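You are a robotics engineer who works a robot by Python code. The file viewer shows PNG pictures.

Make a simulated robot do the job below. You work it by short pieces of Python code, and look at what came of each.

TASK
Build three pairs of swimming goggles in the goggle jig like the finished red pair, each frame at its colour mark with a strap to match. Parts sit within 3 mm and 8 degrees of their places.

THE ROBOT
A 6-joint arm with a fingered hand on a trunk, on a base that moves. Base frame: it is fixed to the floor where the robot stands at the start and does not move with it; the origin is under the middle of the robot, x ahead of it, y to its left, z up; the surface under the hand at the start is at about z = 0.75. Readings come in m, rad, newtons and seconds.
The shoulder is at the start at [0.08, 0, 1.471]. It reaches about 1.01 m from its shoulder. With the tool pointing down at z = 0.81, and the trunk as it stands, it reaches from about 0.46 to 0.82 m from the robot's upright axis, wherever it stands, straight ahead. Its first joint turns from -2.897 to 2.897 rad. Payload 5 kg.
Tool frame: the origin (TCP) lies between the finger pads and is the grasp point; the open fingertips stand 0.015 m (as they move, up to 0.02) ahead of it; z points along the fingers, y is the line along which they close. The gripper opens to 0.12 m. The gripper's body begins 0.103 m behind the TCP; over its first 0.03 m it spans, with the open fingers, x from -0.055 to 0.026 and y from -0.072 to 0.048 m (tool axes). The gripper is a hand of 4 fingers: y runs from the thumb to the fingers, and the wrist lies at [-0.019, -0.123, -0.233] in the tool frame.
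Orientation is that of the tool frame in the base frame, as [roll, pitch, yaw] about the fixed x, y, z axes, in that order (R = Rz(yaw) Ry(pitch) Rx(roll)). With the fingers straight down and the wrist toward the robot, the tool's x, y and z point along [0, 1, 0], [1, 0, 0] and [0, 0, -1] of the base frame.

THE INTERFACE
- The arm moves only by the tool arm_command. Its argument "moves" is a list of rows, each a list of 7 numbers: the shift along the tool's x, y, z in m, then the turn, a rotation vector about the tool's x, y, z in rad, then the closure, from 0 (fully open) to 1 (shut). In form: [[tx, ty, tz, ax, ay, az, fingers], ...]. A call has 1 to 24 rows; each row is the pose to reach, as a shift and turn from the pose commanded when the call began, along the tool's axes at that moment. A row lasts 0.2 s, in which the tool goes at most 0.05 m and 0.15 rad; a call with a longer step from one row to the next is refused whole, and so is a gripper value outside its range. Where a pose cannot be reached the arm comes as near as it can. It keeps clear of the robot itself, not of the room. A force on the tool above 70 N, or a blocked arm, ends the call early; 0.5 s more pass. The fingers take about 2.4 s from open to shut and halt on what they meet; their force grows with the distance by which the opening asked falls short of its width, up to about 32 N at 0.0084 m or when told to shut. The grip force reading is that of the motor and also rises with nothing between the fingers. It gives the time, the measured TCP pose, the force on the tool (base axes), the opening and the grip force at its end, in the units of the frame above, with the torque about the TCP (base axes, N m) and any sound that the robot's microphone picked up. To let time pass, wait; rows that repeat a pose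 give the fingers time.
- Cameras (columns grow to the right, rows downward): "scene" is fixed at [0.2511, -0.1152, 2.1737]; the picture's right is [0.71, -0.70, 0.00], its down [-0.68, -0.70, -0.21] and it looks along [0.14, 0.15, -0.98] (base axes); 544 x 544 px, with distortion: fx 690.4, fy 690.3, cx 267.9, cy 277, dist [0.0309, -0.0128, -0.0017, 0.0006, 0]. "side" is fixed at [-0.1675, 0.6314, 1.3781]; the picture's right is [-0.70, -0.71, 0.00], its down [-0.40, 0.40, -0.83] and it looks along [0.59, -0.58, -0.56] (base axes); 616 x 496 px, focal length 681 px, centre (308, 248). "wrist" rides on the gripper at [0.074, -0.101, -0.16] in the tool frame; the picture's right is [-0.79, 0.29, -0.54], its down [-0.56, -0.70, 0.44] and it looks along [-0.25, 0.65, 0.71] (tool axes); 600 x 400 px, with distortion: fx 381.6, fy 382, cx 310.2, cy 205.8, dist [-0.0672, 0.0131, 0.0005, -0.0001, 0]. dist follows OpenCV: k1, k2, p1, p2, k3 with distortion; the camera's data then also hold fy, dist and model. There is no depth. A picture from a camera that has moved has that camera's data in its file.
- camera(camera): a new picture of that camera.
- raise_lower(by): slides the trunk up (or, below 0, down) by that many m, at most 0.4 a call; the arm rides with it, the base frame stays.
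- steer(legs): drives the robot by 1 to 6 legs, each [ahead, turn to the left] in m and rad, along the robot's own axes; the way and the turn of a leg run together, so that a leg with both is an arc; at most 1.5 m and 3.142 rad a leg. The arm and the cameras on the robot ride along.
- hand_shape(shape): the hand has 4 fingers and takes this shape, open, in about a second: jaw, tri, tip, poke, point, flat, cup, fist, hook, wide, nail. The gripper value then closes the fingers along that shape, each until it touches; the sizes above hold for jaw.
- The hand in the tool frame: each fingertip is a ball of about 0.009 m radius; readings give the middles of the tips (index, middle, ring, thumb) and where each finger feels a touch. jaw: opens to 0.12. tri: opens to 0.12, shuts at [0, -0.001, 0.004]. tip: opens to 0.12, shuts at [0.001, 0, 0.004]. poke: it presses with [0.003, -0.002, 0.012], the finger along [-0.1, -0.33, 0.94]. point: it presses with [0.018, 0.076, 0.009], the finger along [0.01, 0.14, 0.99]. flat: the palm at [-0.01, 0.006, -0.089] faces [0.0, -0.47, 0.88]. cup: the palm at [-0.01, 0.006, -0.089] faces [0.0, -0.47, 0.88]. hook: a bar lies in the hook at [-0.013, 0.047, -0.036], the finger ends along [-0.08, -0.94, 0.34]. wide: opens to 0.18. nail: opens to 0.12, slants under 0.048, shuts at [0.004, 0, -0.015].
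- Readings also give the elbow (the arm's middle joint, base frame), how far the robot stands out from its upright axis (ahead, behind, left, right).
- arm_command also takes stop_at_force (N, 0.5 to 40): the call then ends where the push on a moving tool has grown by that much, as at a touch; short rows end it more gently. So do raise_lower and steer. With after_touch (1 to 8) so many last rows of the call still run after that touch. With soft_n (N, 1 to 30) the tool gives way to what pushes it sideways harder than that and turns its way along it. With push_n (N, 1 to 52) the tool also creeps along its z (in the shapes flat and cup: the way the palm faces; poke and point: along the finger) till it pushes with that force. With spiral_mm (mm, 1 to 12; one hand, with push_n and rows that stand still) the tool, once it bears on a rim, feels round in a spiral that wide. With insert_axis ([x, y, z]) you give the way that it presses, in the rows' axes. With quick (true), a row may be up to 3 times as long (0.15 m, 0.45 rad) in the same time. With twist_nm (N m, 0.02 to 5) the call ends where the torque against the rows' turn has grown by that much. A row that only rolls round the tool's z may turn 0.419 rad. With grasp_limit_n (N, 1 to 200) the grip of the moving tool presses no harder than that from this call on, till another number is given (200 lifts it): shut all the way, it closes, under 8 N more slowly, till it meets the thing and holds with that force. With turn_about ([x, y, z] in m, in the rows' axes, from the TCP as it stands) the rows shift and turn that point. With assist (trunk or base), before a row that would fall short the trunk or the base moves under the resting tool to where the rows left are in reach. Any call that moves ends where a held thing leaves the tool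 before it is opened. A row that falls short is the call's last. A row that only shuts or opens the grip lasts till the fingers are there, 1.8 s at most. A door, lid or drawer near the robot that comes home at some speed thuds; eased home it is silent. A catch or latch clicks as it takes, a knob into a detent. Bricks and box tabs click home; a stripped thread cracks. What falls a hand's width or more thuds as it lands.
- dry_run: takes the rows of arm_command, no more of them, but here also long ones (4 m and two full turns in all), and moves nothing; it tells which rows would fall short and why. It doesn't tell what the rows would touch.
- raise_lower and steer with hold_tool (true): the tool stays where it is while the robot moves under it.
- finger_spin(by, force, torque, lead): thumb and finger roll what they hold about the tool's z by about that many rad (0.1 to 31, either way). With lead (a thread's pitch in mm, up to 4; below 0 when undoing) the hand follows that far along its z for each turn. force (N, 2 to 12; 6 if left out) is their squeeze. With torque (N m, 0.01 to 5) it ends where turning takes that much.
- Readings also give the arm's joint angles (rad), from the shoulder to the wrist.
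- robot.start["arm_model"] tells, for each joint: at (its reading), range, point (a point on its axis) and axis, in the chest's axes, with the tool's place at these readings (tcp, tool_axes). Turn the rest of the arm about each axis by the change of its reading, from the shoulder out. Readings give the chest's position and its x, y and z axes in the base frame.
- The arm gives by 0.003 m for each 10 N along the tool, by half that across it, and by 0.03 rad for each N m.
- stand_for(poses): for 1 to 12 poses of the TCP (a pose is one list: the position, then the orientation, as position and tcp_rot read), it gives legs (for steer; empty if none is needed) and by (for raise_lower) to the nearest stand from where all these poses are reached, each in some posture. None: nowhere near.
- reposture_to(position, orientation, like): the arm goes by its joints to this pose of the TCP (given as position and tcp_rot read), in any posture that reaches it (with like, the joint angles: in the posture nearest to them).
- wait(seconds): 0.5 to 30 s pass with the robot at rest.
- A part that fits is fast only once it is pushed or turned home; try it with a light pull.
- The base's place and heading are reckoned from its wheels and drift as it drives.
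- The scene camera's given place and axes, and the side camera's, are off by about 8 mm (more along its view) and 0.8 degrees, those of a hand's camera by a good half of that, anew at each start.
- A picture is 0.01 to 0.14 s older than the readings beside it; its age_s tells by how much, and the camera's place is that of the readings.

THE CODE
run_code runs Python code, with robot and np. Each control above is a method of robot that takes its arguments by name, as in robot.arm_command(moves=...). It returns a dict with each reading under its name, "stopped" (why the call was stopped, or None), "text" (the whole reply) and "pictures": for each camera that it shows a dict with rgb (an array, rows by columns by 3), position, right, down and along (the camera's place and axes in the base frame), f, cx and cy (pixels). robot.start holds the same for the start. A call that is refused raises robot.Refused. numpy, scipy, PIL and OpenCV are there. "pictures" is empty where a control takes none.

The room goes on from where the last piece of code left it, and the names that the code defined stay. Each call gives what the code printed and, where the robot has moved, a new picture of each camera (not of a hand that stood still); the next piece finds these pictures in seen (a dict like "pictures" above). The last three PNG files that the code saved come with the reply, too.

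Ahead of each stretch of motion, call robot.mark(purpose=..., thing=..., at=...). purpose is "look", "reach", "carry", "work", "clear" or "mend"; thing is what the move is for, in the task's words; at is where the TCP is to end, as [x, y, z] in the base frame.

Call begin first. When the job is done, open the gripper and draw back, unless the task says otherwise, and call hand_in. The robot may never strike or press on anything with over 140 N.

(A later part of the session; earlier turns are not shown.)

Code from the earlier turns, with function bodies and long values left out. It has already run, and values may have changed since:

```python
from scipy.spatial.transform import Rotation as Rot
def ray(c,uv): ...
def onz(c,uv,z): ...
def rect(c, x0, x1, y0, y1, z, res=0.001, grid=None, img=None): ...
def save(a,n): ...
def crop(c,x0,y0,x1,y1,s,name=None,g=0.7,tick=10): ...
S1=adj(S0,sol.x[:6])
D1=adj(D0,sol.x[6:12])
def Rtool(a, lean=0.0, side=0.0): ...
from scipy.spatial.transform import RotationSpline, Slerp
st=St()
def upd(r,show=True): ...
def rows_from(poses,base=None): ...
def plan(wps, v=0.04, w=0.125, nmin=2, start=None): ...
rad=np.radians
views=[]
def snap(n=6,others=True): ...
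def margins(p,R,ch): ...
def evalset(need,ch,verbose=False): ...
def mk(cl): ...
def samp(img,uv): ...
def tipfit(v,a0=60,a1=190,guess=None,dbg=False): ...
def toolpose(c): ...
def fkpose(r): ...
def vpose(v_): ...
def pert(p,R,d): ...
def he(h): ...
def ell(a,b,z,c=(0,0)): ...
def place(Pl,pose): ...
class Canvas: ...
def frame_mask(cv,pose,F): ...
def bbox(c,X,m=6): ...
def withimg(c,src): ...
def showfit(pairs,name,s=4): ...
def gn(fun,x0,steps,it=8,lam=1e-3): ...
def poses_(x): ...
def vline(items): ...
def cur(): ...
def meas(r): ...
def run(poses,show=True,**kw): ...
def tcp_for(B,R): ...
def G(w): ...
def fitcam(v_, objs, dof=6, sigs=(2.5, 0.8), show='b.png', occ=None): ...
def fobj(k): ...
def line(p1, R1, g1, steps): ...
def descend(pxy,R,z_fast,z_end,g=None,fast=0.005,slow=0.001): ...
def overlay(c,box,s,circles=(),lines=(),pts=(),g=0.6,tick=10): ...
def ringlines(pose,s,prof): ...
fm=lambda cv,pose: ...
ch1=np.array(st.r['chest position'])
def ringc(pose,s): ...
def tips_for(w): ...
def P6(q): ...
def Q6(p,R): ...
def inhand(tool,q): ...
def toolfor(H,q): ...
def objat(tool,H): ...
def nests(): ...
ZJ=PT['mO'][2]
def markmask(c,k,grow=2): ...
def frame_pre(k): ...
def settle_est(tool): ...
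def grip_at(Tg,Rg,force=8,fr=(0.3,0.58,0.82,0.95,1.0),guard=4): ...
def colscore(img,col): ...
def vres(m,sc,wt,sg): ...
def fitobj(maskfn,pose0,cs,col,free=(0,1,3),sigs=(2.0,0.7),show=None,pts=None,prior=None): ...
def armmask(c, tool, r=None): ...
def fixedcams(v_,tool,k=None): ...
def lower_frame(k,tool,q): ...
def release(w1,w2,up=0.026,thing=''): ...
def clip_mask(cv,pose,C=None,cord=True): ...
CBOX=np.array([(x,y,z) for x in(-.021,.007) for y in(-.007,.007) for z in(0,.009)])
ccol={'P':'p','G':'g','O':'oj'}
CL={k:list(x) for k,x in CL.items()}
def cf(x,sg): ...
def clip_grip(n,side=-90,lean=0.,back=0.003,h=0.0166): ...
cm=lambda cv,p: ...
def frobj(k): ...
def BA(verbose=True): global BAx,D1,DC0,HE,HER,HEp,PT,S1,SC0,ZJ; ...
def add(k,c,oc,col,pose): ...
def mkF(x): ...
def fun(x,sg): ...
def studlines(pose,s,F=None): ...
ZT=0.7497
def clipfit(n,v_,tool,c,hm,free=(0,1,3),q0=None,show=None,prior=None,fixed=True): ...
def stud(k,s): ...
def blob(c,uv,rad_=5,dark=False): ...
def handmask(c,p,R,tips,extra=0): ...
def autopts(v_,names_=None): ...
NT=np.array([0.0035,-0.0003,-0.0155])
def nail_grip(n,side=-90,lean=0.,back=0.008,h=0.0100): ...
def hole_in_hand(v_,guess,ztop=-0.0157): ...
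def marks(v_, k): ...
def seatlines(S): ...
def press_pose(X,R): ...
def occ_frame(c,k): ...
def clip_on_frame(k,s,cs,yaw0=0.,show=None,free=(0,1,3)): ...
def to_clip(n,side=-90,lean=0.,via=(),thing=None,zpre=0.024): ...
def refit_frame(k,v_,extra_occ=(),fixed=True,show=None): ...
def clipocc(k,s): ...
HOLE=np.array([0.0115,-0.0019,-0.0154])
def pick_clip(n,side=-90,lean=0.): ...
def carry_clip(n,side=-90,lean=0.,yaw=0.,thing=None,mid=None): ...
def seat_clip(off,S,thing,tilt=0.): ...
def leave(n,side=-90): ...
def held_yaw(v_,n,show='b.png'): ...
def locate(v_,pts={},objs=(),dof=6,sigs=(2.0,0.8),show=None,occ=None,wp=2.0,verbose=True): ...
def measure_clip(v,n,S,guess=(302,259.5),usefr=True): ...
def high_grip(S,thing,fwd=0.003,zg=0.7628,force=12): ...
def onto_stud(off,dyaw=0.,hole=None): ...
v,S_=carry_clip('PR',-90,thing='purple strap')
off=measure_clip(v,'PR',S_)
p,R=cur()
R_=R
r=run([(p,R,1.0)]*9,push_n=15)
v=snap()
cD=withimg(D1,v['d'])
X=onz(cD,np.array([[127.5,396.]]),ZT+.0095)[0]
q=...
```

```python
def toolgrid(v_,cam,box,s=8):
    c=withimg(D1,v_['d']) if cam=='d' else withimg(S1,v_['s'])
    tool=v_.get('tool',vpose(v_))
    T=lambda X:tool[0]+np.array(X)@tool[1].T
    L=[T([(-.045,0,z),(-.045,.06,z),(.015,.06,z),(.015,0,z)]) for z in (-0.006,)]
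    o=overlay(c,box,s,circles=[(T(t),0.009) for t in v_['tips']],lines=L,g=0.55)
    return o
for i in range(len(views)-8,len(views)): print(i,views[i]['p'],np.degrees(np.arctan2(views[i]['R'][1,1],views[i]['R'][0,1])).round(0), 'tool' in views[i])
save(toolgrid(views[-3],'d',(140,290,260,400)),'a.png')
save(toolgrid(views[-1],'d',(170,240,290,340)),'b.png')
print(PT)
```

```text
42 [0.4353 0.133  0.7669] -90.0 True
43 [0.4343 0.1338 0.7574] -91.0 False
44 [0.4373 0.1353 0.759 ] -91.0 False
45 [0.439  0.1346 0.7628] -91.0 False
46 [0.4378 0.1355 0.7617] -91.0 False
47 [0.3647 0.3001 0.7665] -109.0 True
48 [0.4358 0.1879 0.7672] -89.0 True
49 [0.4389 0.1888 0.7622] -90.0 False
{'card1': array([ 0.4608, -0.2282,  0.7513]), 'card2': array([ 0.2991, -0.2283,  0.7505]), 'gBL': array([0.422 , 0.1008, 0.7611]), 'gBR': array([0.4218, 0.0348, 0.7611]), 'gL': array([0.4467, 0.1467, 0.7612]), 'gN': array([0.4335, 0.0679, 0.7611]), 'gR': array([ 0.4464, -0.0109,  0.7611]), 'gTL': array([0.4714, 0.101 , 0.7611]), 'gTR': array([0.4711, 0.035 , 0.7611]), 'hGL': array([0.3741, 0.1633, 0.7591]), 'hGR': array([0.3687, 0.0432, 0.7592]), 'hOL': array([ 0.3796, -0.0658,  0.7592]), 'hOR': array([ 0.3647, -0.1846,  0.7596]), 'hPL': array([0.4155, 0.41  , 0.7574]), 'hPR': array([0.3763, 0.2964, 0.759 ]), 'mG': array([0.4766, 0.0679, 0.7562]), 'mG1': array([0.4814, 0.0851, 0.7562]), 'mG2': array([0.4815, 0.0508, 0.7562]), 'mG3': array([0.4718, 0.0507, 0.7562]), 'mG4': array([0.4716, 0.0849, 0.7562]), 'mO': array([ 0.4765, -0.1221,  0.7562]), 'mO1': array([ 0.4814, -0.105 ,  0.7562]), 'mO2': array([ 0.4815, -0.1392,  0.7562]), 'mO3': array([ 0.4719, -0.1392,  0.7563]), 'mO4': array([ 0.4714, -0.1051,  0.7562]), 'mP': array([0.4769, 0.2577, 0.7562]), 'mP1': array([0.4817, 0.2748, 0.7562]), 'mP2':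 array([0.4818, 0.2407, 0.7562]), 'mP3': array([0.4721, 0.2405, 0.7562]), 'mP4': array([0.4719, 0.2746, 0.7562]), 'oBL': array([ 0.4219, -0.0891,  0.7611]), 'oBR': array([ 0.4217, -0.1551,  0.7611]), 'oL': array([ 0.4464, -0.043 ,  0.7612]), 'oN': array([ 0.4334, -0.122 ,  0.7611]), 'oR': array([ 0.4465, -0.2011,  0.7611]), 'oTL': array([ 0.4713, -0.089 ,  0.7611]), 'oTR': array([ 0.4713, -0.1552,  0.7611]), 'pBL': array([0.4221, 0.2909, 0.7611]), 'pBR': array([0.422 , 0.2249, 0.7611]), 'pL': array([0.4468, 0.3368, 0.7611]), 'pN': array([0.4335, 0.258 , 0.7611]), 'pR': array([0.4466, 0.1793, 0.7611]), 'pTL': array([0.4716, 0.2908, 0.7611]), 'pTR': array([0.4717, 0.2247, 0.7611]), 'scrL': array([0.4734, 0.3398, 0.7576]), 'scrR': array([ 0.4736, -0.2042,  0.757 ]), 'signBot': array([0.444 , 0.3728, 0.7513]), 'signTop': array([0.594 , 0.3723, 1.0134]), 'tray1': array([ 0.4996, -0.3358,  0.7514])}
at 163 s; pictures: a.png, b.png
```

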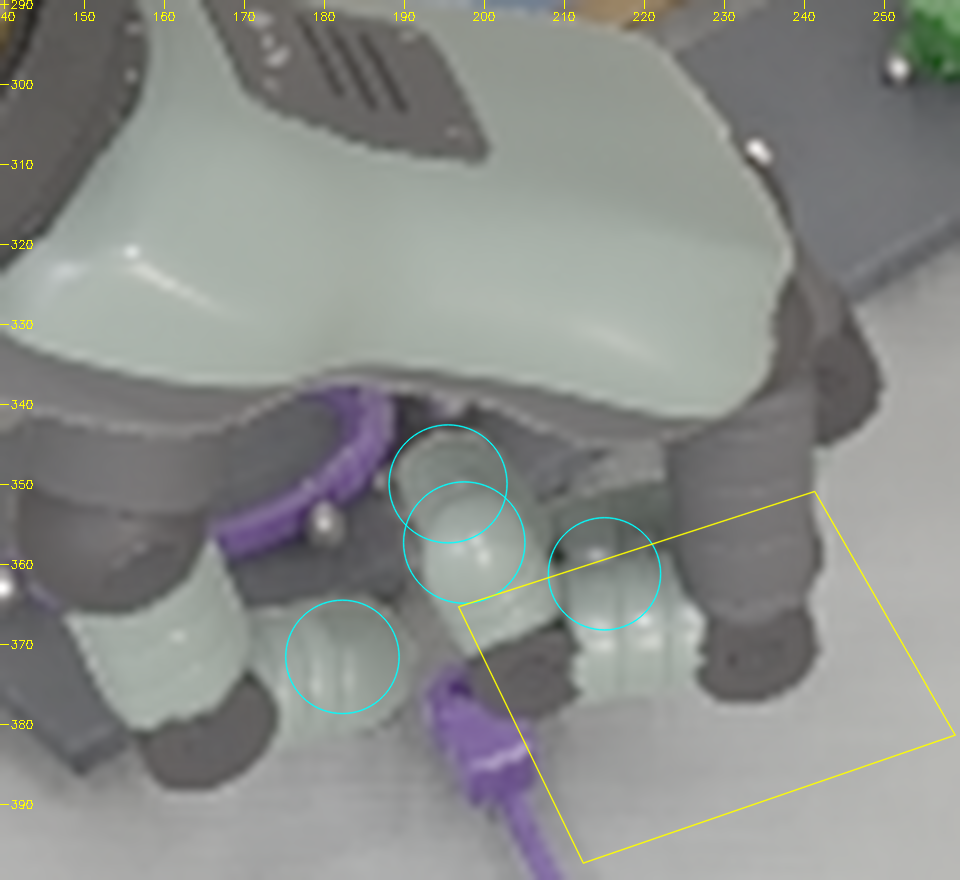

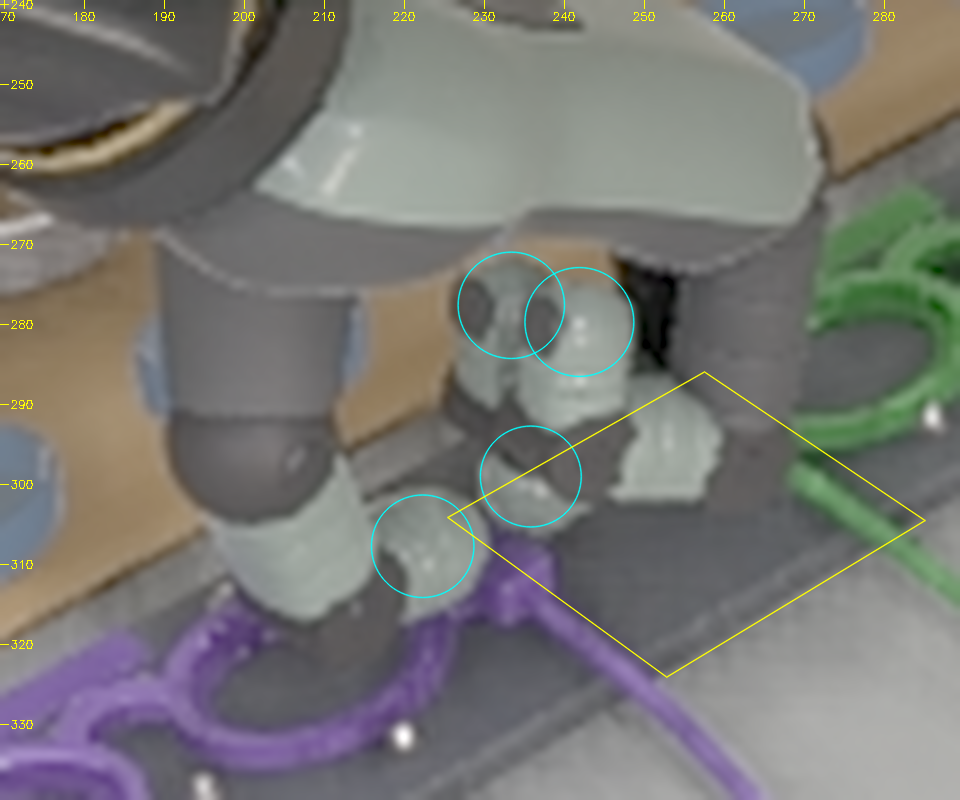

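```python
def on_xt(v_,c,uv,xt):
    tool=v_.get('tool',vpose(v_)); d=tool[1].T@ray(c,np.array([uv],float))[0]; o=tool[1].T@(c['position']-tool[0])
    return o+d*(xt-o[0])/d[0]
v7=views[47]; c7=withimg(D1,v7['d'])
print('ring PIP',on_xt(v7,c7,(234,370),-0.036),'ring DIP',on_xt(v7,c7,(205,373),-0.035),'thumb IP',on_xt(v7,c7,(165,380),0.0))
print('plate corner',onz(D1,np.array([[149.5,381.]]),ZJ))
c=v7['c']
save(crop(v7['w'],250,120,450,400,4,None,0.5,10),'a.png')
for uv in [(340,207),(355,187),(372,165),(282,355)]:
    print(uv,[on_xt(v7,c,uv,x).round(4) for x in (0.003,0.008)])
```

```text
ring PIP [-0.036   0.0326 -0.0292] ring DIP [-0.035  -0.0027 -0.0387] thumb IP [ 0.     -0.0444 -0.0136]
plate corner [[0.4139 0.3445 0.7562]]
(340, 207) [array([ 0.003 ,  0.0399, -0.0181]), array([ 0.008 ,  0.0291, -0.0288])]
(355, 187) [array([ 0.003 ,  0.0495, -0.0279]), array([ 0.008 ,  0.038 , -0.0379])]
(372, 165) [array([ 0.003 ,  0.0596, -0.0393]), array([ 0.008 ,  0.0473, -0.0484])]
(282, 355) [array([ 0.003 , -0.0456, -0.0124]), array([ 0.008 , -0.05  , -0.0235])]
at 163 s; pictures: a.png
```

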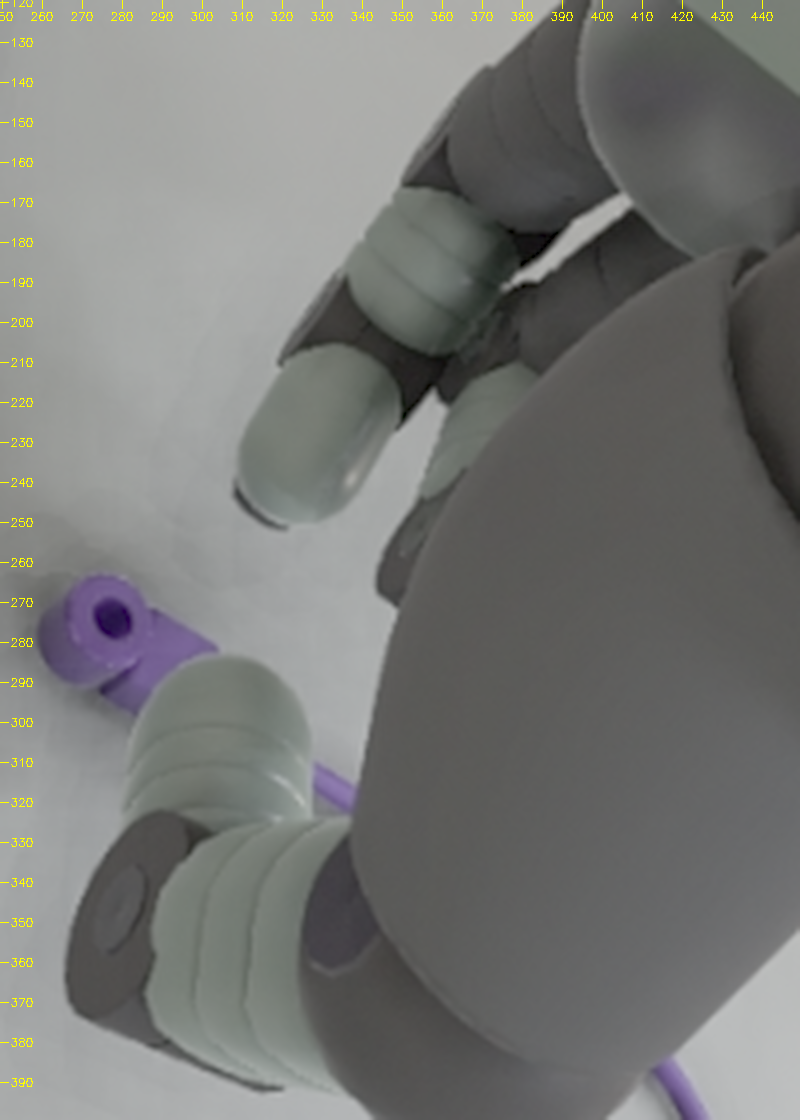

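```python
for ln in (6,8,10,12):
    lean=rad(ln); Tg,Rg=nail_grip('PL',-90,lean); S=stud('p',1); Rp=Rtool(rad(-90),0,lean); Tp=S+[0,0,0.0095]-Rp@HOLE
    camp=Tp+Rp@np.array([0.074,-0.101,-0.16]); print(ln,'cam',camp,'clear',((0.444+0.57*(camp[2]-0.751))-camp[0])*0.87)
    for T_,R__ in ((Tg,Rg),(Tg+[0,0,.022],Rg),(Tp+[0.004,0,0],Rp),(Tp+[0,0,.014],Rp),(Tp+[0,0,.03],Rp)):
        e,qq=margins(T_,R__,ch1); print('   ',T_,round(e,4),qq.round(2))
save(rect(v7['c'],0.39,0.50,0.27,0.38,ZJ,0.0002,0.01,img=np.clip(255*(v7['w']['rgbf']/255)**0.6,0,255).astype(np.uint8)),'a.png')
```

```text
6 cam [0.4934 0.4249 0.9191] clear 0.04035665550419604
    [0.4015 0.3725 0.7439] 0.0 [-0.95  0.5   0.    0.81 -0.64 -1.47  2.04]
    [0.4015 0.3725 0.7659] 0.0 [-0.95  0.47  0.    0.93 -0.64 -1.54  1.99]
    [0.4406 0.3239 0.7522] 0.0107 [-0.81  0.84  0.    0.21 -0.49 -1.48  2.57]
    [0.4366 0.3239 0.7662] 0.0026 [-0.82  0.85  0.    0.21 -0.49 -1.51  2.57]
    [0.4366 0.3239 0.7822] 0.0 [-0.82  0.76  0.    0.46 -0.49 -1.65  2.49]
8 cam [0.4881 0.4249 0.9206] clear 0.04571505953602625
    [0.4019 0.3728 0.7439] 0.0 [-0.95  0.48  0.    0.85 -0.66 -1.46  2.06]
    [0.4019 0.3728 0.7659] 0.0 [-0.95  0.45  0.    0.96 -0.65 -1.53  2.01]
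    [0.4411 0.3239 0.7519] 0.0085 [-0.82  0.83  0.    0.21 -0.51 -1.47  2.6 ]
    [0.4371 0.3239 0.7659] 0.0003 [-0.83  0.85  0.    0.21 -0.51 -1.5   2.6 ]
    [0.4371 0.3239 0.7819] 0.0 [-0.83  0.72  0.    0.52 -0.51 -1.66  2.51]
10 cam [0.4828 0.4249 0.922 ] clear 0.051025966087921044
    [0.4024 0.3731 0.7438] 0.0 [-0.96  0.45  0.    0.88 -0.67 -1.45  2.08]
    [0.4024 0.3731 0.7658] 0.0 [-0.96  0.43  0.    0.99 -0.66 -1.51  2.03]
    [0.4417 0.3239 0.7516] 0.0064 [-0.83  0.83  0.    0.21 -0.54 -1.46  2.64]
    [0.4377 0.3239 0.7656] 0.0 [-0.84  0.77  0.    0.36 -0.53 -1.56  2.59]
    [0.4377 0.3239 0.7816] 0.0 [-0.84  0.7   0.    0.56 -0.53 -1.67  2.53]
12 cam [0.4775 0.4249 0.9232] clear 0.05628290463832967
    [0.4028 0.3734 0.7438] 0.0 [-0.96  0.43  0.    0.91 -0.68 -1.43  2.1 ]
    [0.4028 0.3734 0.7658] 0.0 [-0.96  0.41  0.    1.02 -0.68 -1.49  2.05]
    [0.4423 0.3239 0.7513] 0.0046 [-0.84  0.82  0.    0.21 -0.56 -1.45  2.67]
    [0.4383 0.3239 0.7653] 0.0 [-0.85  0.73  0.    0.43 -0.55 -1.57  2.6 ]
    [0.4383 0.3239 0.7813] 0.0 [-0.85  0.67  0.    0.6  -0.55 -1.67  2.55]
at 163 s; pictures: a.png
```

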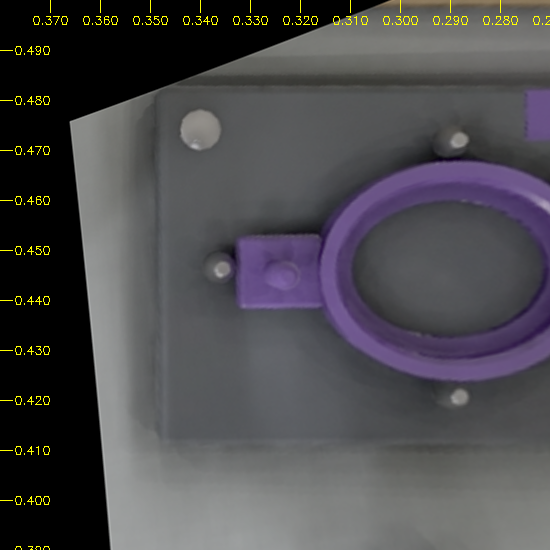

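```python
lean=rad(6); dz=-0.045; ch2=np.array(ch1)+[0,0,dz]
Tg,Rg=nail_grip('PL',-90,lean); S=stud('p',1); Rp=Rtool(rad(-90),0,lean); Tp=S+[0,0,0.0095]-Rp@HOLE
for T_,R__,c_ in ((Tg+[0,0,0.022-dz],Rg,ch1),(Tg,Rg,ch2),(Tp+[0.004,0,0],Rp,ch2),(Tp+[0,0,.014],Rp,ch2),(Tp+[0,0,.03],Rp,ch2)):
    e,qq=margins(T_,R__,c_); print('   ',T_,round(e,4),qq.round(2))
st.est=(np.array([0.4389,0.1886,0.7622-0.0075]),R_); p,R=cur()
sl=Slerp([0,1],Rot.from_matrix([R,Rg])); Th=Tg+[0,0,0.022-dz]
wps=[(p+[0,0,0.010],R,G(0.013)),(p+[0,0,0.022],R,G(0.018)),(np.r_[0.55*p[:2]+0.45*Tg[:2]+[-0.008,0],0.80],sl(0.55).as_matrix(),G(0.020)),(Th,Rg,G(0.020))]
poses=plan(wps,0.035)
for P_,R__,g_ in poses:
    camp=P_+R__@np.array([0.074,-0.101,-0.16]); e,qq=margins(P_,R__,ch1); print(P_,camp,round(((0.444+0.57*(camp[2]-0.751))-camp[0])*0.87,3),round(e,4),qq.round(2))
print(robot.dry_run(moves=rows_from(poses))['text'])
```

```text
[0.4015 0.3725 0.8109] 0.0 [-0.95  0.44  0.    1.11 -0.64 -1.67  1.89]
    [0.4015 0.3725 0.7439] 0.0 [-0.95  0.45  0.    1.03 -0.64 -1.61  1.94]
    [0.4406 0.3239 0.7522] 0.0 [-0.81  0.73  0.    0.57 -0.5  -1.72  2.45]
    [0.4366 0.3239 0.7662] 0.0 [-0.82  0.68  0.    0.7  -0.51 -1.8   2.42]
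    [0.4366 0.3239 0.7822] 0.0 [-0.82  0.66  0.    0.78 -0.51 -1.85  2.38]
[0.4389 0.1886 0.7561] [0.5138 0.2891 0.916 ] 0.021 0.0 [-0.61  0.47  0.    0.92 -0.52 -1.77  2.19]
[0.4389 0.1886 0.7662] [0.5138 0.2891 0.9261] 0.026 0.0 [-0.61  0.46  0.    0.96 -0.53 -1.8   2.17]
[0.4373 0.193  0.783 ] [0.5097 0.2948 0.9432] 0.038 0.0 [-0.62  0.44  0.    1.05 -0.54 -1.85  2.13]
[0.4292 0.2168 0.7912] [0.4873 0.3248 0.9532] 0.063 0.0 [-0.68  0.41  0.    1.12 -0.57 -1.84  2.07]
[0.4191 0.25   0.7968] [0.4577 0.3637 0.9607] 0.092 0.0 [-0.75  0.38  0.    1.18 -0.59 -1.81  2.  ]
[0.4125 0.2802 0.8014] [0.4353 0.3964 0.9665] 0.114 0.0 [-0.81  0.38  0.    1.2  -0.61 -1.78  1.96]
[0.4078 0.3094 0.8055] [0.4175 0.4262 0.9714] 0.132 0.0 [-0.86  0.39  0.    1.19 -0.62 -1.75  1.93]
[0.4041 0.3402 0.8088] [0.4013 0.4566 0.9753] 0.148 0.0 [-0.91  0.41  0.    1.16 -0.64 -1.71  1.91]
[0.4021 0.3626 0.8104] [0.3913 0.4782 0.9772] 0.158 0.0 [-0.94  0.43  0.    1.13 -0.64 -1.68  1.9 ]
[0.4015 0.3725 0.8109] [0.3874 0.4875 0.9778] 0.162 0.0 [-0.95  0.44  0.    1.11 -0.64 -1.67  1.89]
every row is in reach
fingertips at the last pose, as now bent (base frame): [[0.411, 0.366, 0.827], [0.385, 0.363, 0.879], [0.365, 0.352, 0.886], [0.392, 0.384, 0.829]]
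at 163 s; pictures: scene, wrist, side
```

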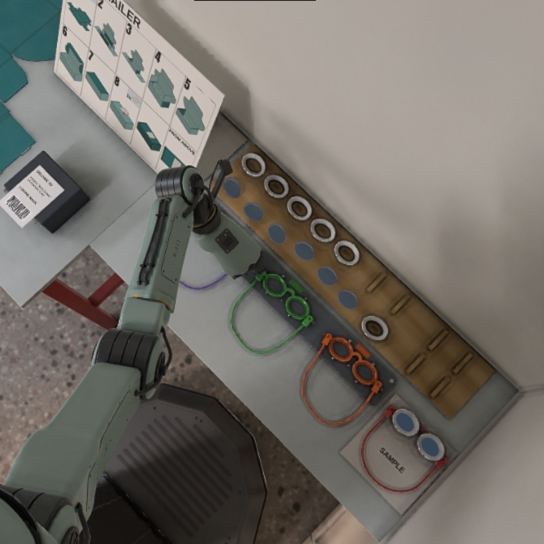

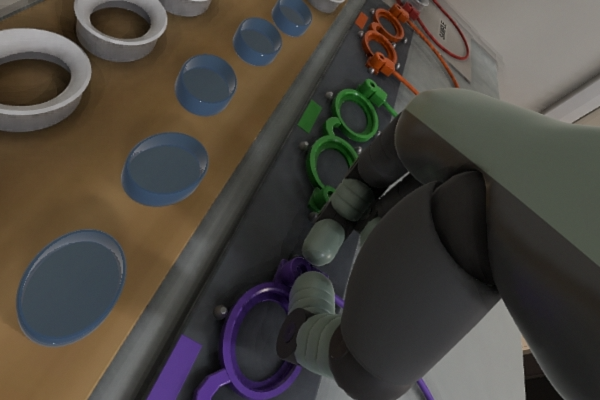

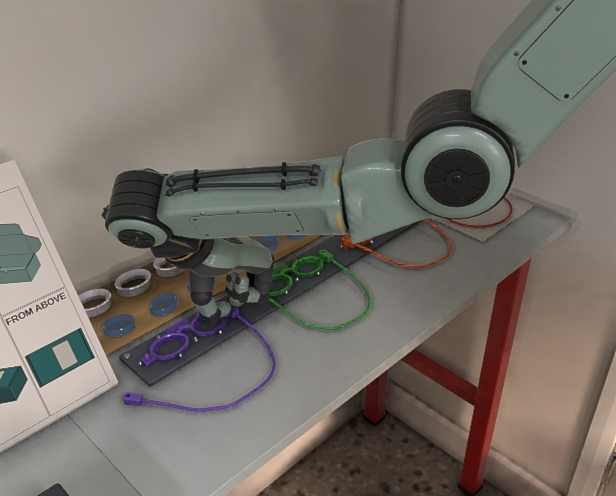

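```python
robot.mark(purpose='reach',thing='purple strap',at=list(Tg))
r=run(poses)
p,R=cur()
dzz=(Tg[2]+0.022)-p[2]; print(dzz)
r=robot.raise_lower(by=float(dzz)); upd(r,True); st.est=(p+[0,0,dzz],R)
print(r['text'].split('chest position')[1][:40])
v=snap(); pts=autopts(v); print(pts)
tool,c,hm=locate(v,pts,dof=3)
n='PL'
q=fitobj(cm,np.r_[CL[n][:2],ZT,CL[n][3]],[(c,hm)],ccol[n[0]],pts=CBOX,show='b.png',prior=[.005,.005,.005,.3,1,1]); print('clip',q[:2],np.degrees(q[3]),'moved',q[:2]-CL[n][:2])
```

```text
t 165.6 pos [0.403  0.3732 0.8128] rot [179.97  -6.07  36.61] F [-0.4, 0.4, -0.4] T [0.02, -0.02, 0.03] w 0.0204 ff 0.1 stopped None
    fingertips: [[0.0032, 0.0192, -0.014], [-0.012, -0.0048, -0.0561], [-0.0326, -0.0082, -0.0665], [0.0035, -0.0206, -0.0169]]
    joints allow a turn about the tool's z of: [0.873, -3.84]
   target [0.4015 0.3725 0.8109] meas [0.4019 0.3731 0.8123] rot err deg [ 0.07 -0.11  0.24]
-0.04556461071005846
t 166.7 pos [0.4029 0.3727 0.7668] rot [179.97  -6.25  36.44] F [-0.3, 0.8, -0.2] T [0.02, 0.0, -0.01] w 0.0204 ff 0.0 stopped None
    fingertips: [[0.0032, 0.0192, -0.014], [-0.012, -0.0048, -0.0561], [-0.0326, -0.0082, -0.0665], [0.0035, -0.0206, -0.0169]]
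: [-0.1067, 0.0002, 1.3904]
chest axes: 
{'pL': (310.21, 199.2), 'pTL': (340.0, 154.94), 'scrL': (282.55, 167.69)}
locate d [ 0.0016 -0.0001  0.0004] tool [0.4032 0.3731 0.7665] pt res [[-0.5, -0.7], [-0.2, -0.6], [0.4, 0.3]]
clip [0.4097 0.3784] 36.878326465496194 moved [ 0.0005 -0.0002]
at 167 s; pictures: scene, wrist, side, b.png
```

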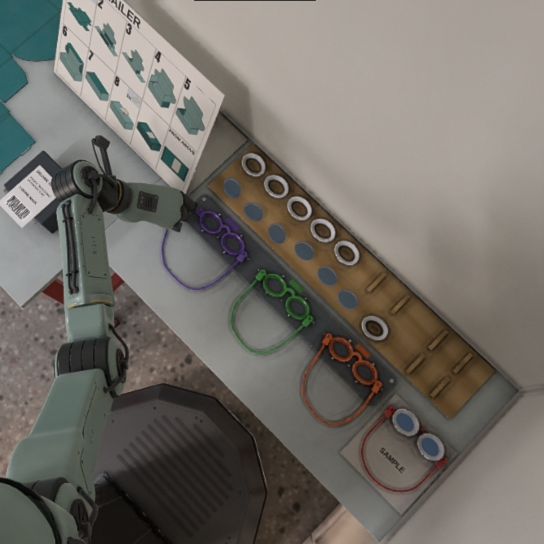

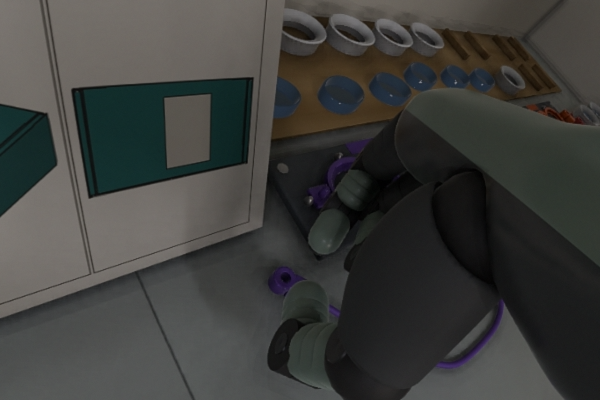

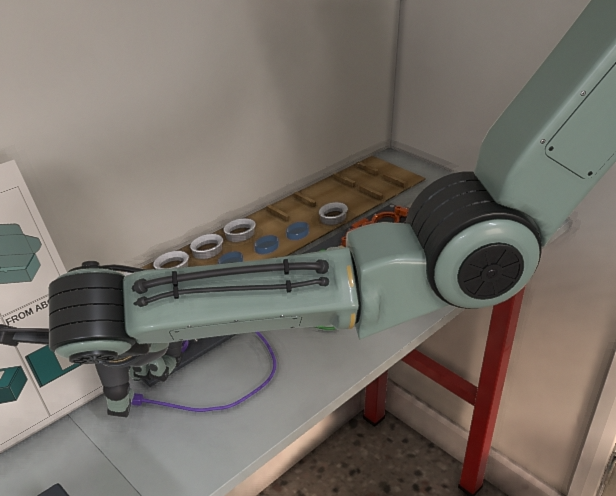

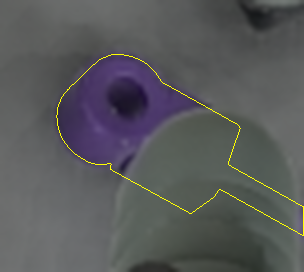

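```python
CL['PL']=list(q[:4]); settle_est(tool); ch2=np.array([-0.1065,0.0003,1.3904])
pick_clip('PL',-90,lean)
Tg,Rg=nail_grip('PL',-90,lean)
print('hole in tool',Rg.T@(np.r_[CL['PL'][:2],ZT+0.0095]-np.r_[Tg[:2],st.m[0][2]]))
v=snap(); save(crop(v['w'],220,190,370,330,6,None,0.55,10),'c.png')
```

```text
t 168.4 pos [0.4017 0.3728 0.7494] rot [179.97  -6.25  36.44] F [-0.5, 0.9, 1.0] T [0.0, 0.02, 0.03] w 0.0205 ff 0.1 stopped stopped in row 6: the force on the tool changed by as much as was asked; the commanded pose now lies on the row's line, as far along as the tool got
    fingertips: [[0.0032, 0.0192, -0.014], [-0.012, -0.0048, -0.0561], [-0.0326, -0.0082, -0.0665], [0.0035, -0.0206, -0.0169]]
    touch: [[0.0012, 0.0283, -0.0086], -, -, -]
    joints allow a turn about the tool's z of: [0.698, -3.84]
    stopped in row 6: the force on the tool changed by as much as was asked; the commanded pose now lies on the row's line, as far along as the tool got
   target [0.402  0.3722 0.7409] meas [0.4012 0.373  0.7494] rot err deg [ 0.15 -0.23 -0.37]
Traceback (most recent call last):
  File "code102", line 2, in <module>
    pick_clip('PL',-90,lean)
    ~~~~~~~~~^^^^^^^^^^^^^^^
  File "code68", line 18, in pick_clip
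    if abs(p[2]-Tg[2])>0.0025: raise RuntimeError('touch height off: %.4f'%(p[2]-Tg[2]))
                               ^^^^^^^^^^^^^^^^^^^^^^^^^^^^^^^^^^^^^^^^^^^^^^^^^^^^^^^^^
RuntimeError: touch height off: 0.0055
at 168 s; pictures: scene, wrist, side
```

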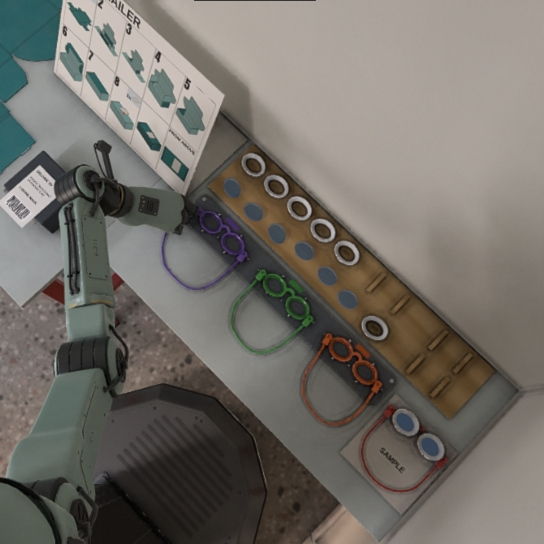

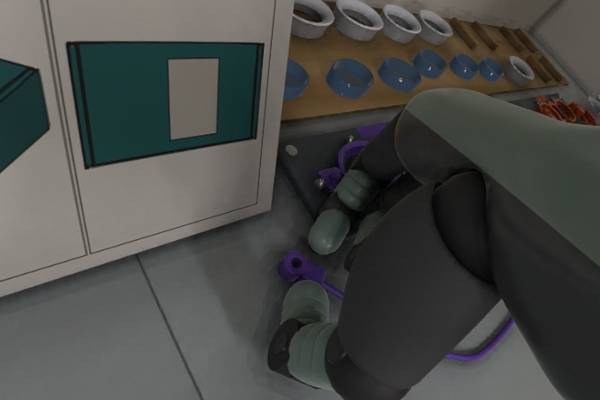

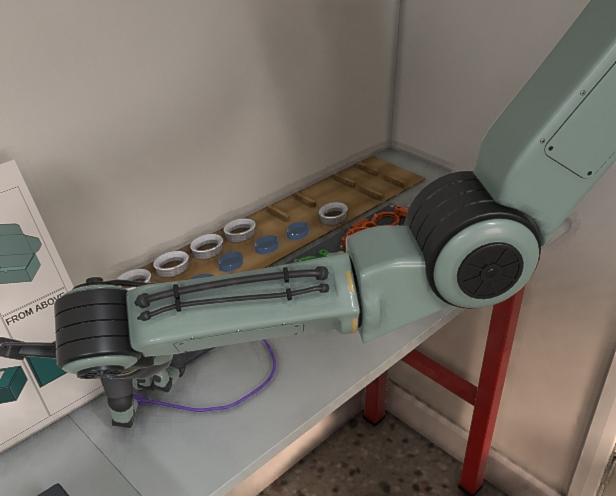

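```python
v=snap(); pts=autopts(v); print(pts)
tool,c,hm=locate(v,pts,dof=3)
q=fitobj(cm,np.r_[CL[n][:2],ZT,CL[n][3]],[(c,hm)],ccol[n[0]],pts=CBOX,show='b.png',prior=[.005,.005,.005,.3,1,1]); print('clip',q[:2],np.degrees(q[3]),'moved',q[:2]-CL[n][:2])
print('hole in tool',tool[1].T@(np.r_[q[:2],ZT+0.0095]-tool[0]))
print('corner in tool',tool[1].T@(np.array([0.412,0.348,ZJ])-tool[0]))
save(crop(v['w'],220,170,380,330,6,None,0.5,10),'c.png')
```

```text
{'pL': (320.76, 181.92), 'pTL': (350.58, 138.26), 'scrL': (291.18, 149.65)}
locate d [ 0.0004 -0.0005  0.0004] tool [0.4014 0.3725 0.7498] pt res [[-0.3, -0.3], [-0.1, -0.5], [0.7, 0.4]]
clip [0.4097 0.3785] 37.450276254267415 moved [-0.0001  0.0001]
hole in tool [ 0.0112  0.0001 -0.0082]
corner in tool [-0.0053  0.026  -0.0071]
at 168 s; pictures: b.png, c.png
```

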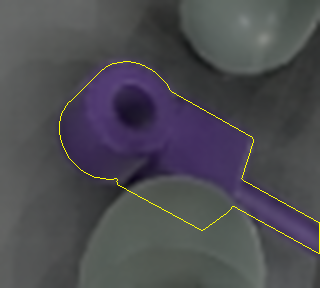

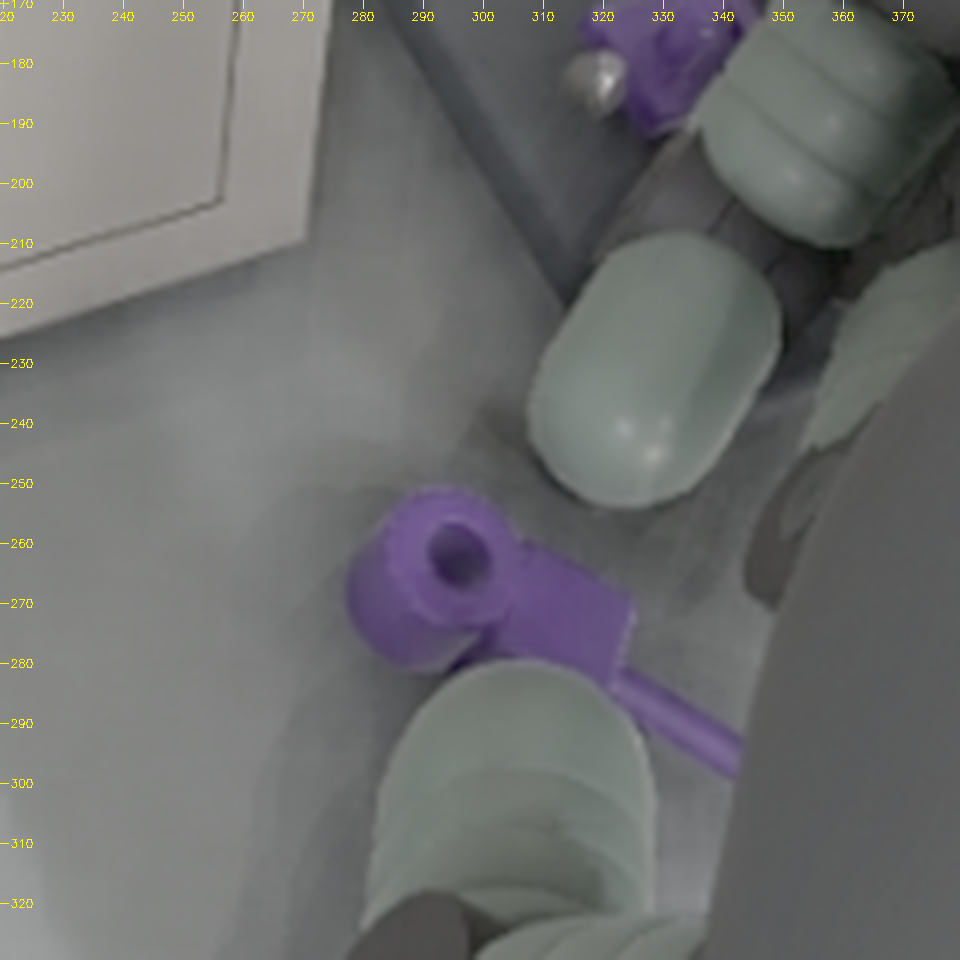

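```python
CL['PL']=list(q[:4]); Rg=cur()[1]; p=tool[0].copy(); st.est=(p-[0,0,0.0005],Rg)
robot.mark(purpose='reach',thing='purple strap',at=[0.4002,0.3766,0.744])
d=Rg@np.array([0.0015,-0.004,0]); d[2]=0; pn=p+d
poses=[(p+0.5*d,Rg,G(0.0168)),(pn-[0,0,0.0008],Rg,G(0.0168))]+[(np.r_[pn[:2],z],Rg,G(0.0168)) for z in np.arange(0.7475,0.7405,-0.001)]
r=run(poses,stop_at_force=2.2)
print(st.m[0][2]-Tg[2])
```

```text
t 170.0 pos [0.3994 0.3778 0.7488] rot [-179.97   -5.96   36.55] F [0.1, 0.5, 1.0] T [-0.02, -0.01, 0.0] w 0.0168 ff 0.0 stopped stopped in row 6: the force on the tool changed by as much as was asked; the commanded pose now lies on the row's line, as far along as the tool got
    fingertips: [[0.0041, 0.0181, -0.0139], [-0.0117, -0.0043, -0.055], [-0.0324, -0.0089, -0.0647], [0.003, -0.0178, -0.016]]
    joints allow a turn about the tool's z of: [0.698, -3.665]
    stopped in row 6: the force on the tool changed by as much as was asked; the commanded pose now lies on the row's line, as far along as the tool got
   target [0.4002 0.3766 0.7405] meas [0.3991 0.3773 0.7487] rot err deg [-0.06  0.13 -0.01]
0.00477537536284256
at 170 s; pictures: scene, wrist, side
```

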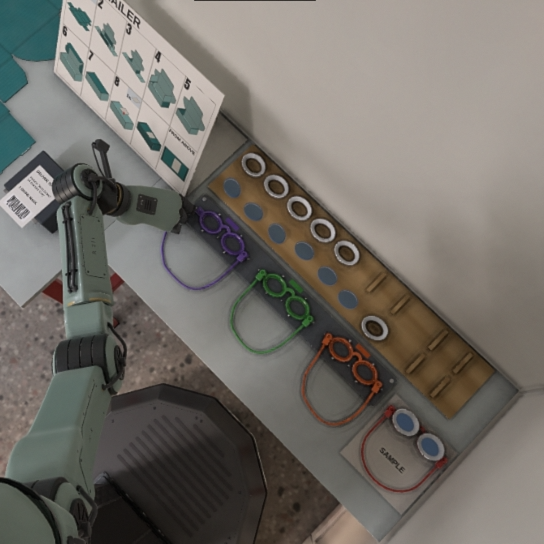

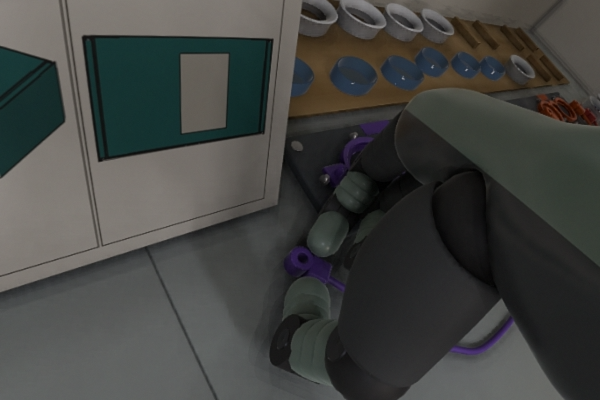

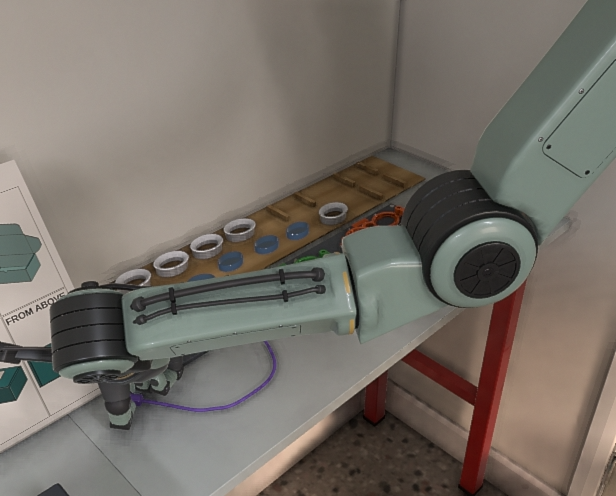

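```python
p=np.r_[pn[:2],st.m[0][2]-0.0003]; st.est=(p,Rg)
d=Rg@np.array([-0.0005,-0.0115,0]); d[2]=0; pn2=p+d
robot.mark(purpose='reach',thing='purple strap',at=[pn2[0],pn2[1],0.744])
gq=G(0.0125)
poses=[(p+[0,0,0.0005],Rg,gq),(p+0.3*d+[0,0,0.0005],Rg,gq),(p+0.7*d+[0,0,0.0003],Rg,gq),(pn2-[0,0,0.0003],Rg,gq)]+[(np.r_[pn2[:2],z],Rg,gq) for z in np.arange(0.747,0.7405,-0.001)]
r=run(poses,stop_at_force=2.5)
print(st.m[0][2]-Tg[2])
v=snap(); save(crop(v['w'],220,170,380,330,6,None,0.5,10),'c.png')
```

```text
t 172.9 pos [0.3922 0.3875 0.7432] rot [-179.91   -6.25   36.5 ] F [-0.5, -0.2, 1.1] T [-0.01, -0.01, 0.0] w 0.0121 ff 0.1 stopped stopped in row 11: the force on the tool changed by as much as was asked; the commanded pose now lies on the row's line, as far along as the tool got
    fingertips: [[0.0033, 0.0155, -0.0145], [-0.011, -0.0032, -0.0544], [-0.0324, -0.0089, -0.0647], [0.0025, -0.0171, -0.0162]]
    touch: [[0.0044, 0.0152, -0.0053], -, -, -]
    joints allow a turn about the tool's z of: [0.698, -3.665]
    stopped in row 11: the force on the tool changed by as much as was asked; the commanded pose now lies on the row's line, as far along as the tool got
   target [0.3929 0.3856 0.741 ] meas [0.3915 0.3868 0.7434] rot err deg [0.03 0.13 0.05]
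-0.00048327713410500905
at 173 s; pictures: scene, wrist, side, c.png
```

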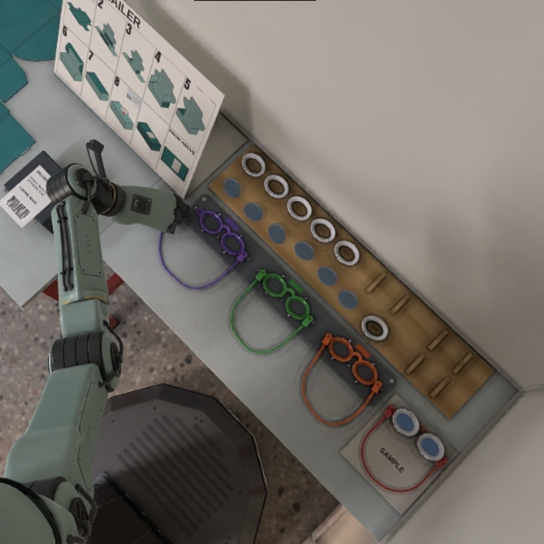

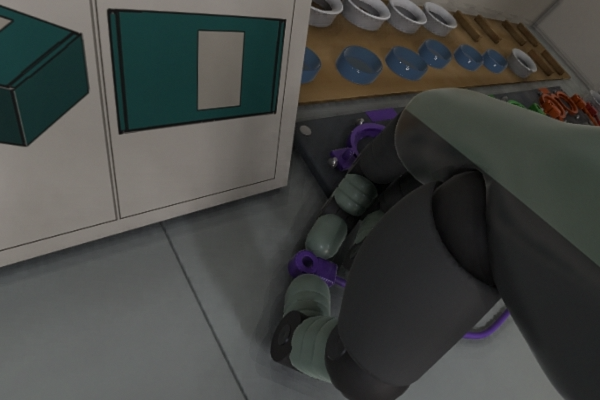

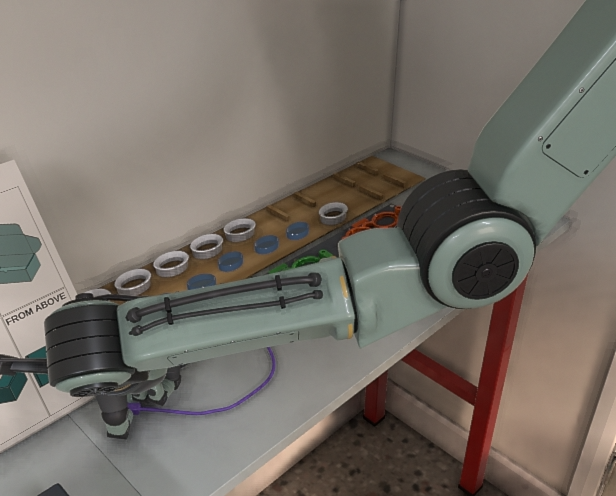

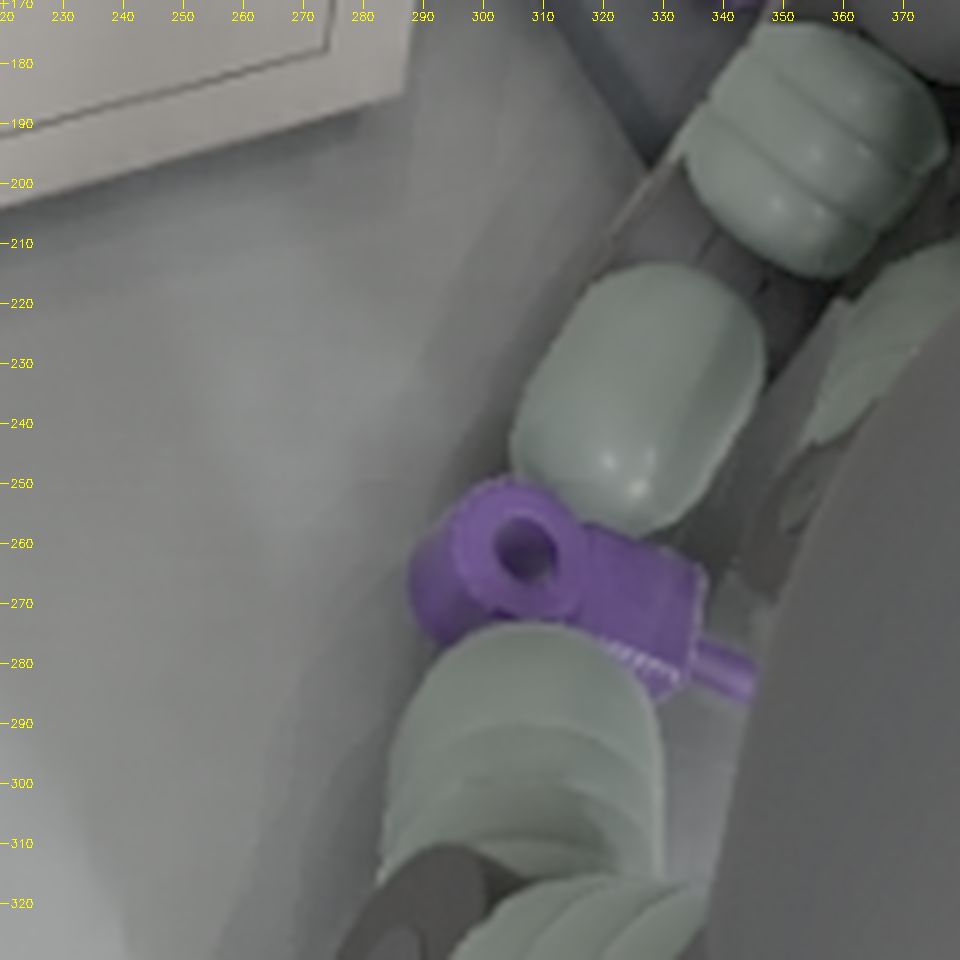

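```python
st.est=(st.m[0].copy(),Rg); v['p'],v['R']=st.m[0].copy(),st.m[1].copy()
pts=autopts(v); print(pts)
tool,c,hm=locate(v,pts,dof=3)
u,Xh=hole_in_hand(v,(307,261),-0.0145); X=tool[0]+tool[1]@Xh; print(u,Xh,X)
q=fitobj(cm,np.r_[X[:2],ZT,rad(45)],[(c,hm)],ccol[n[0]],pts=np.r_[CBOX,[[-.03,0,0]]],show='b.png',prior=[.005,.005,.005,.3,1,1]); print('clip',q[:2],np.degrees(q[3]))
print('hole in tool',tool[1].T@(np.r_[q[:2],ZT+0.0095]-tool[0]))
```

```text
{'pL': (334.1, 160.94), 'pTL': (361.23, 121.15), 'scrL': (305.18, 129.82)}
locate d [ 0.0014 -0.0004  0.0008] tool [0.3926 0.386  0.7443] pt res [[-0.4, -0.8], [0.0, -0.7], [0.5, 0.3]]
[307.4443 261.9752] [ 0.0081 -0.0004 -0.0145] [0.3976 0.3902 0.7596]
clip [0.3982 0.3898] 46.458760907023695
hole in tool [ 0.0083  0.0003 -0.0141]
at 173 s; pictures: b.png
```

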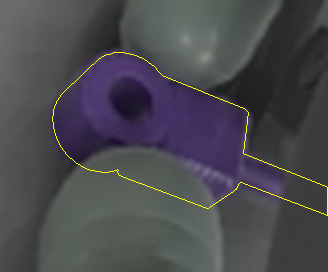

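```python
CL['PL']=[q[0],q[1],ZT,q[3]-rad(1)]
Tg,Rg2=nail_grip('PL',-90,lean); Tg=Tg+Rg2@np.array([0,0.0008,0]); st.est=(np.r_[tool[0][:2],tool[0][2]-0.0005],Rg)
p,R=cur(); Tg[2]=p[2]+0.0008; sl=Slerp([0,1],Rot.from_matrix([R,Rg2]))
r=run([(0.6*p+0.4*Tg+[0,0,0.0004],sl(0.4).as_matrix(),gq),(0.15*p+0.85*Tg,sl(0.85).as_matrix(),gq),(Tg,Rg2,gq)])
st.est=(Tg.copy(),Rg2)
r=run([(Tg,Rg2,1.0)]*3,grasp_limit_n=8,push_n=3)
if not 0.005<r['gripper_width']<0.011: raise RuntimeError('bad grip')
zgrip=st.m[0][2]
st.est=(np.r_[Tg[:2],zgrip-0.0015],Rg2)
v=snap(); save(crop(v['w'],220,170,380,330,6,None,0.5,10),'c.png')
u,Xh=hole_in_hand(v,(302,259.5),-0.0145); print(u,Xh)
```

```text
t 173.9 pos [0.3932 0.3811 0.744 ] rot [179.97  -5.84  45.84] F [-0.1, 0.3, -0.2] T [-0.01, 0.02, -0.01] w 0.012 ff 0.1 stopped None
    fingertips: [[0.0053, 0.0149, -0.0148], [-0.011, -0.0032, -0.0544], [-0.0324, -0.0089, -0.0647], [0.0034, -0.0163, -0.0154]]
    touch: [[0.004, 0.0152, -0.0047], -, -, -]
    joints allow a turn about the tool's z of: [0.873, -3.491]
   target [0.3921 0.382  0.7446] meas [0.393  0.3812 0.7441] rot err deg [-0.17  0.14  0.48]
t 175.9 pos [0.3932 0.3816 0.7426] rot [179.97  -5.84  45.84] F [-0.2, -0.4, 2.4] T [-0.02, -0.04, -0.04] w 0.0078 ff 7.5 stopped None
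    mean force: [0.02, 0.1, 2.73]
    fingertips: [[0.0045, 0.0124, -0.0153], [-0.0109, -0.0031, -0.0701], [-0.0329, -0.0057, -0.0781], [0.0033, -0.014, -0.017]]
    touch: [[0.0031, 0.0067, -0.0118], -, -, [0.0033, -0.0068, -0.0158]]
    joints allow a turn about the tool's z of: [0.873, -3.491]
   target [0.3921 0.382  0.7446] meas [0.3928 0.3814 0.7427] rot err deg [-0.1   0.04  0.48]
[305.281  260.7991] [ 0.0094 -0.0005 -0.0145]
at 176 s; pictures: scene, wrist, side, c.png
```

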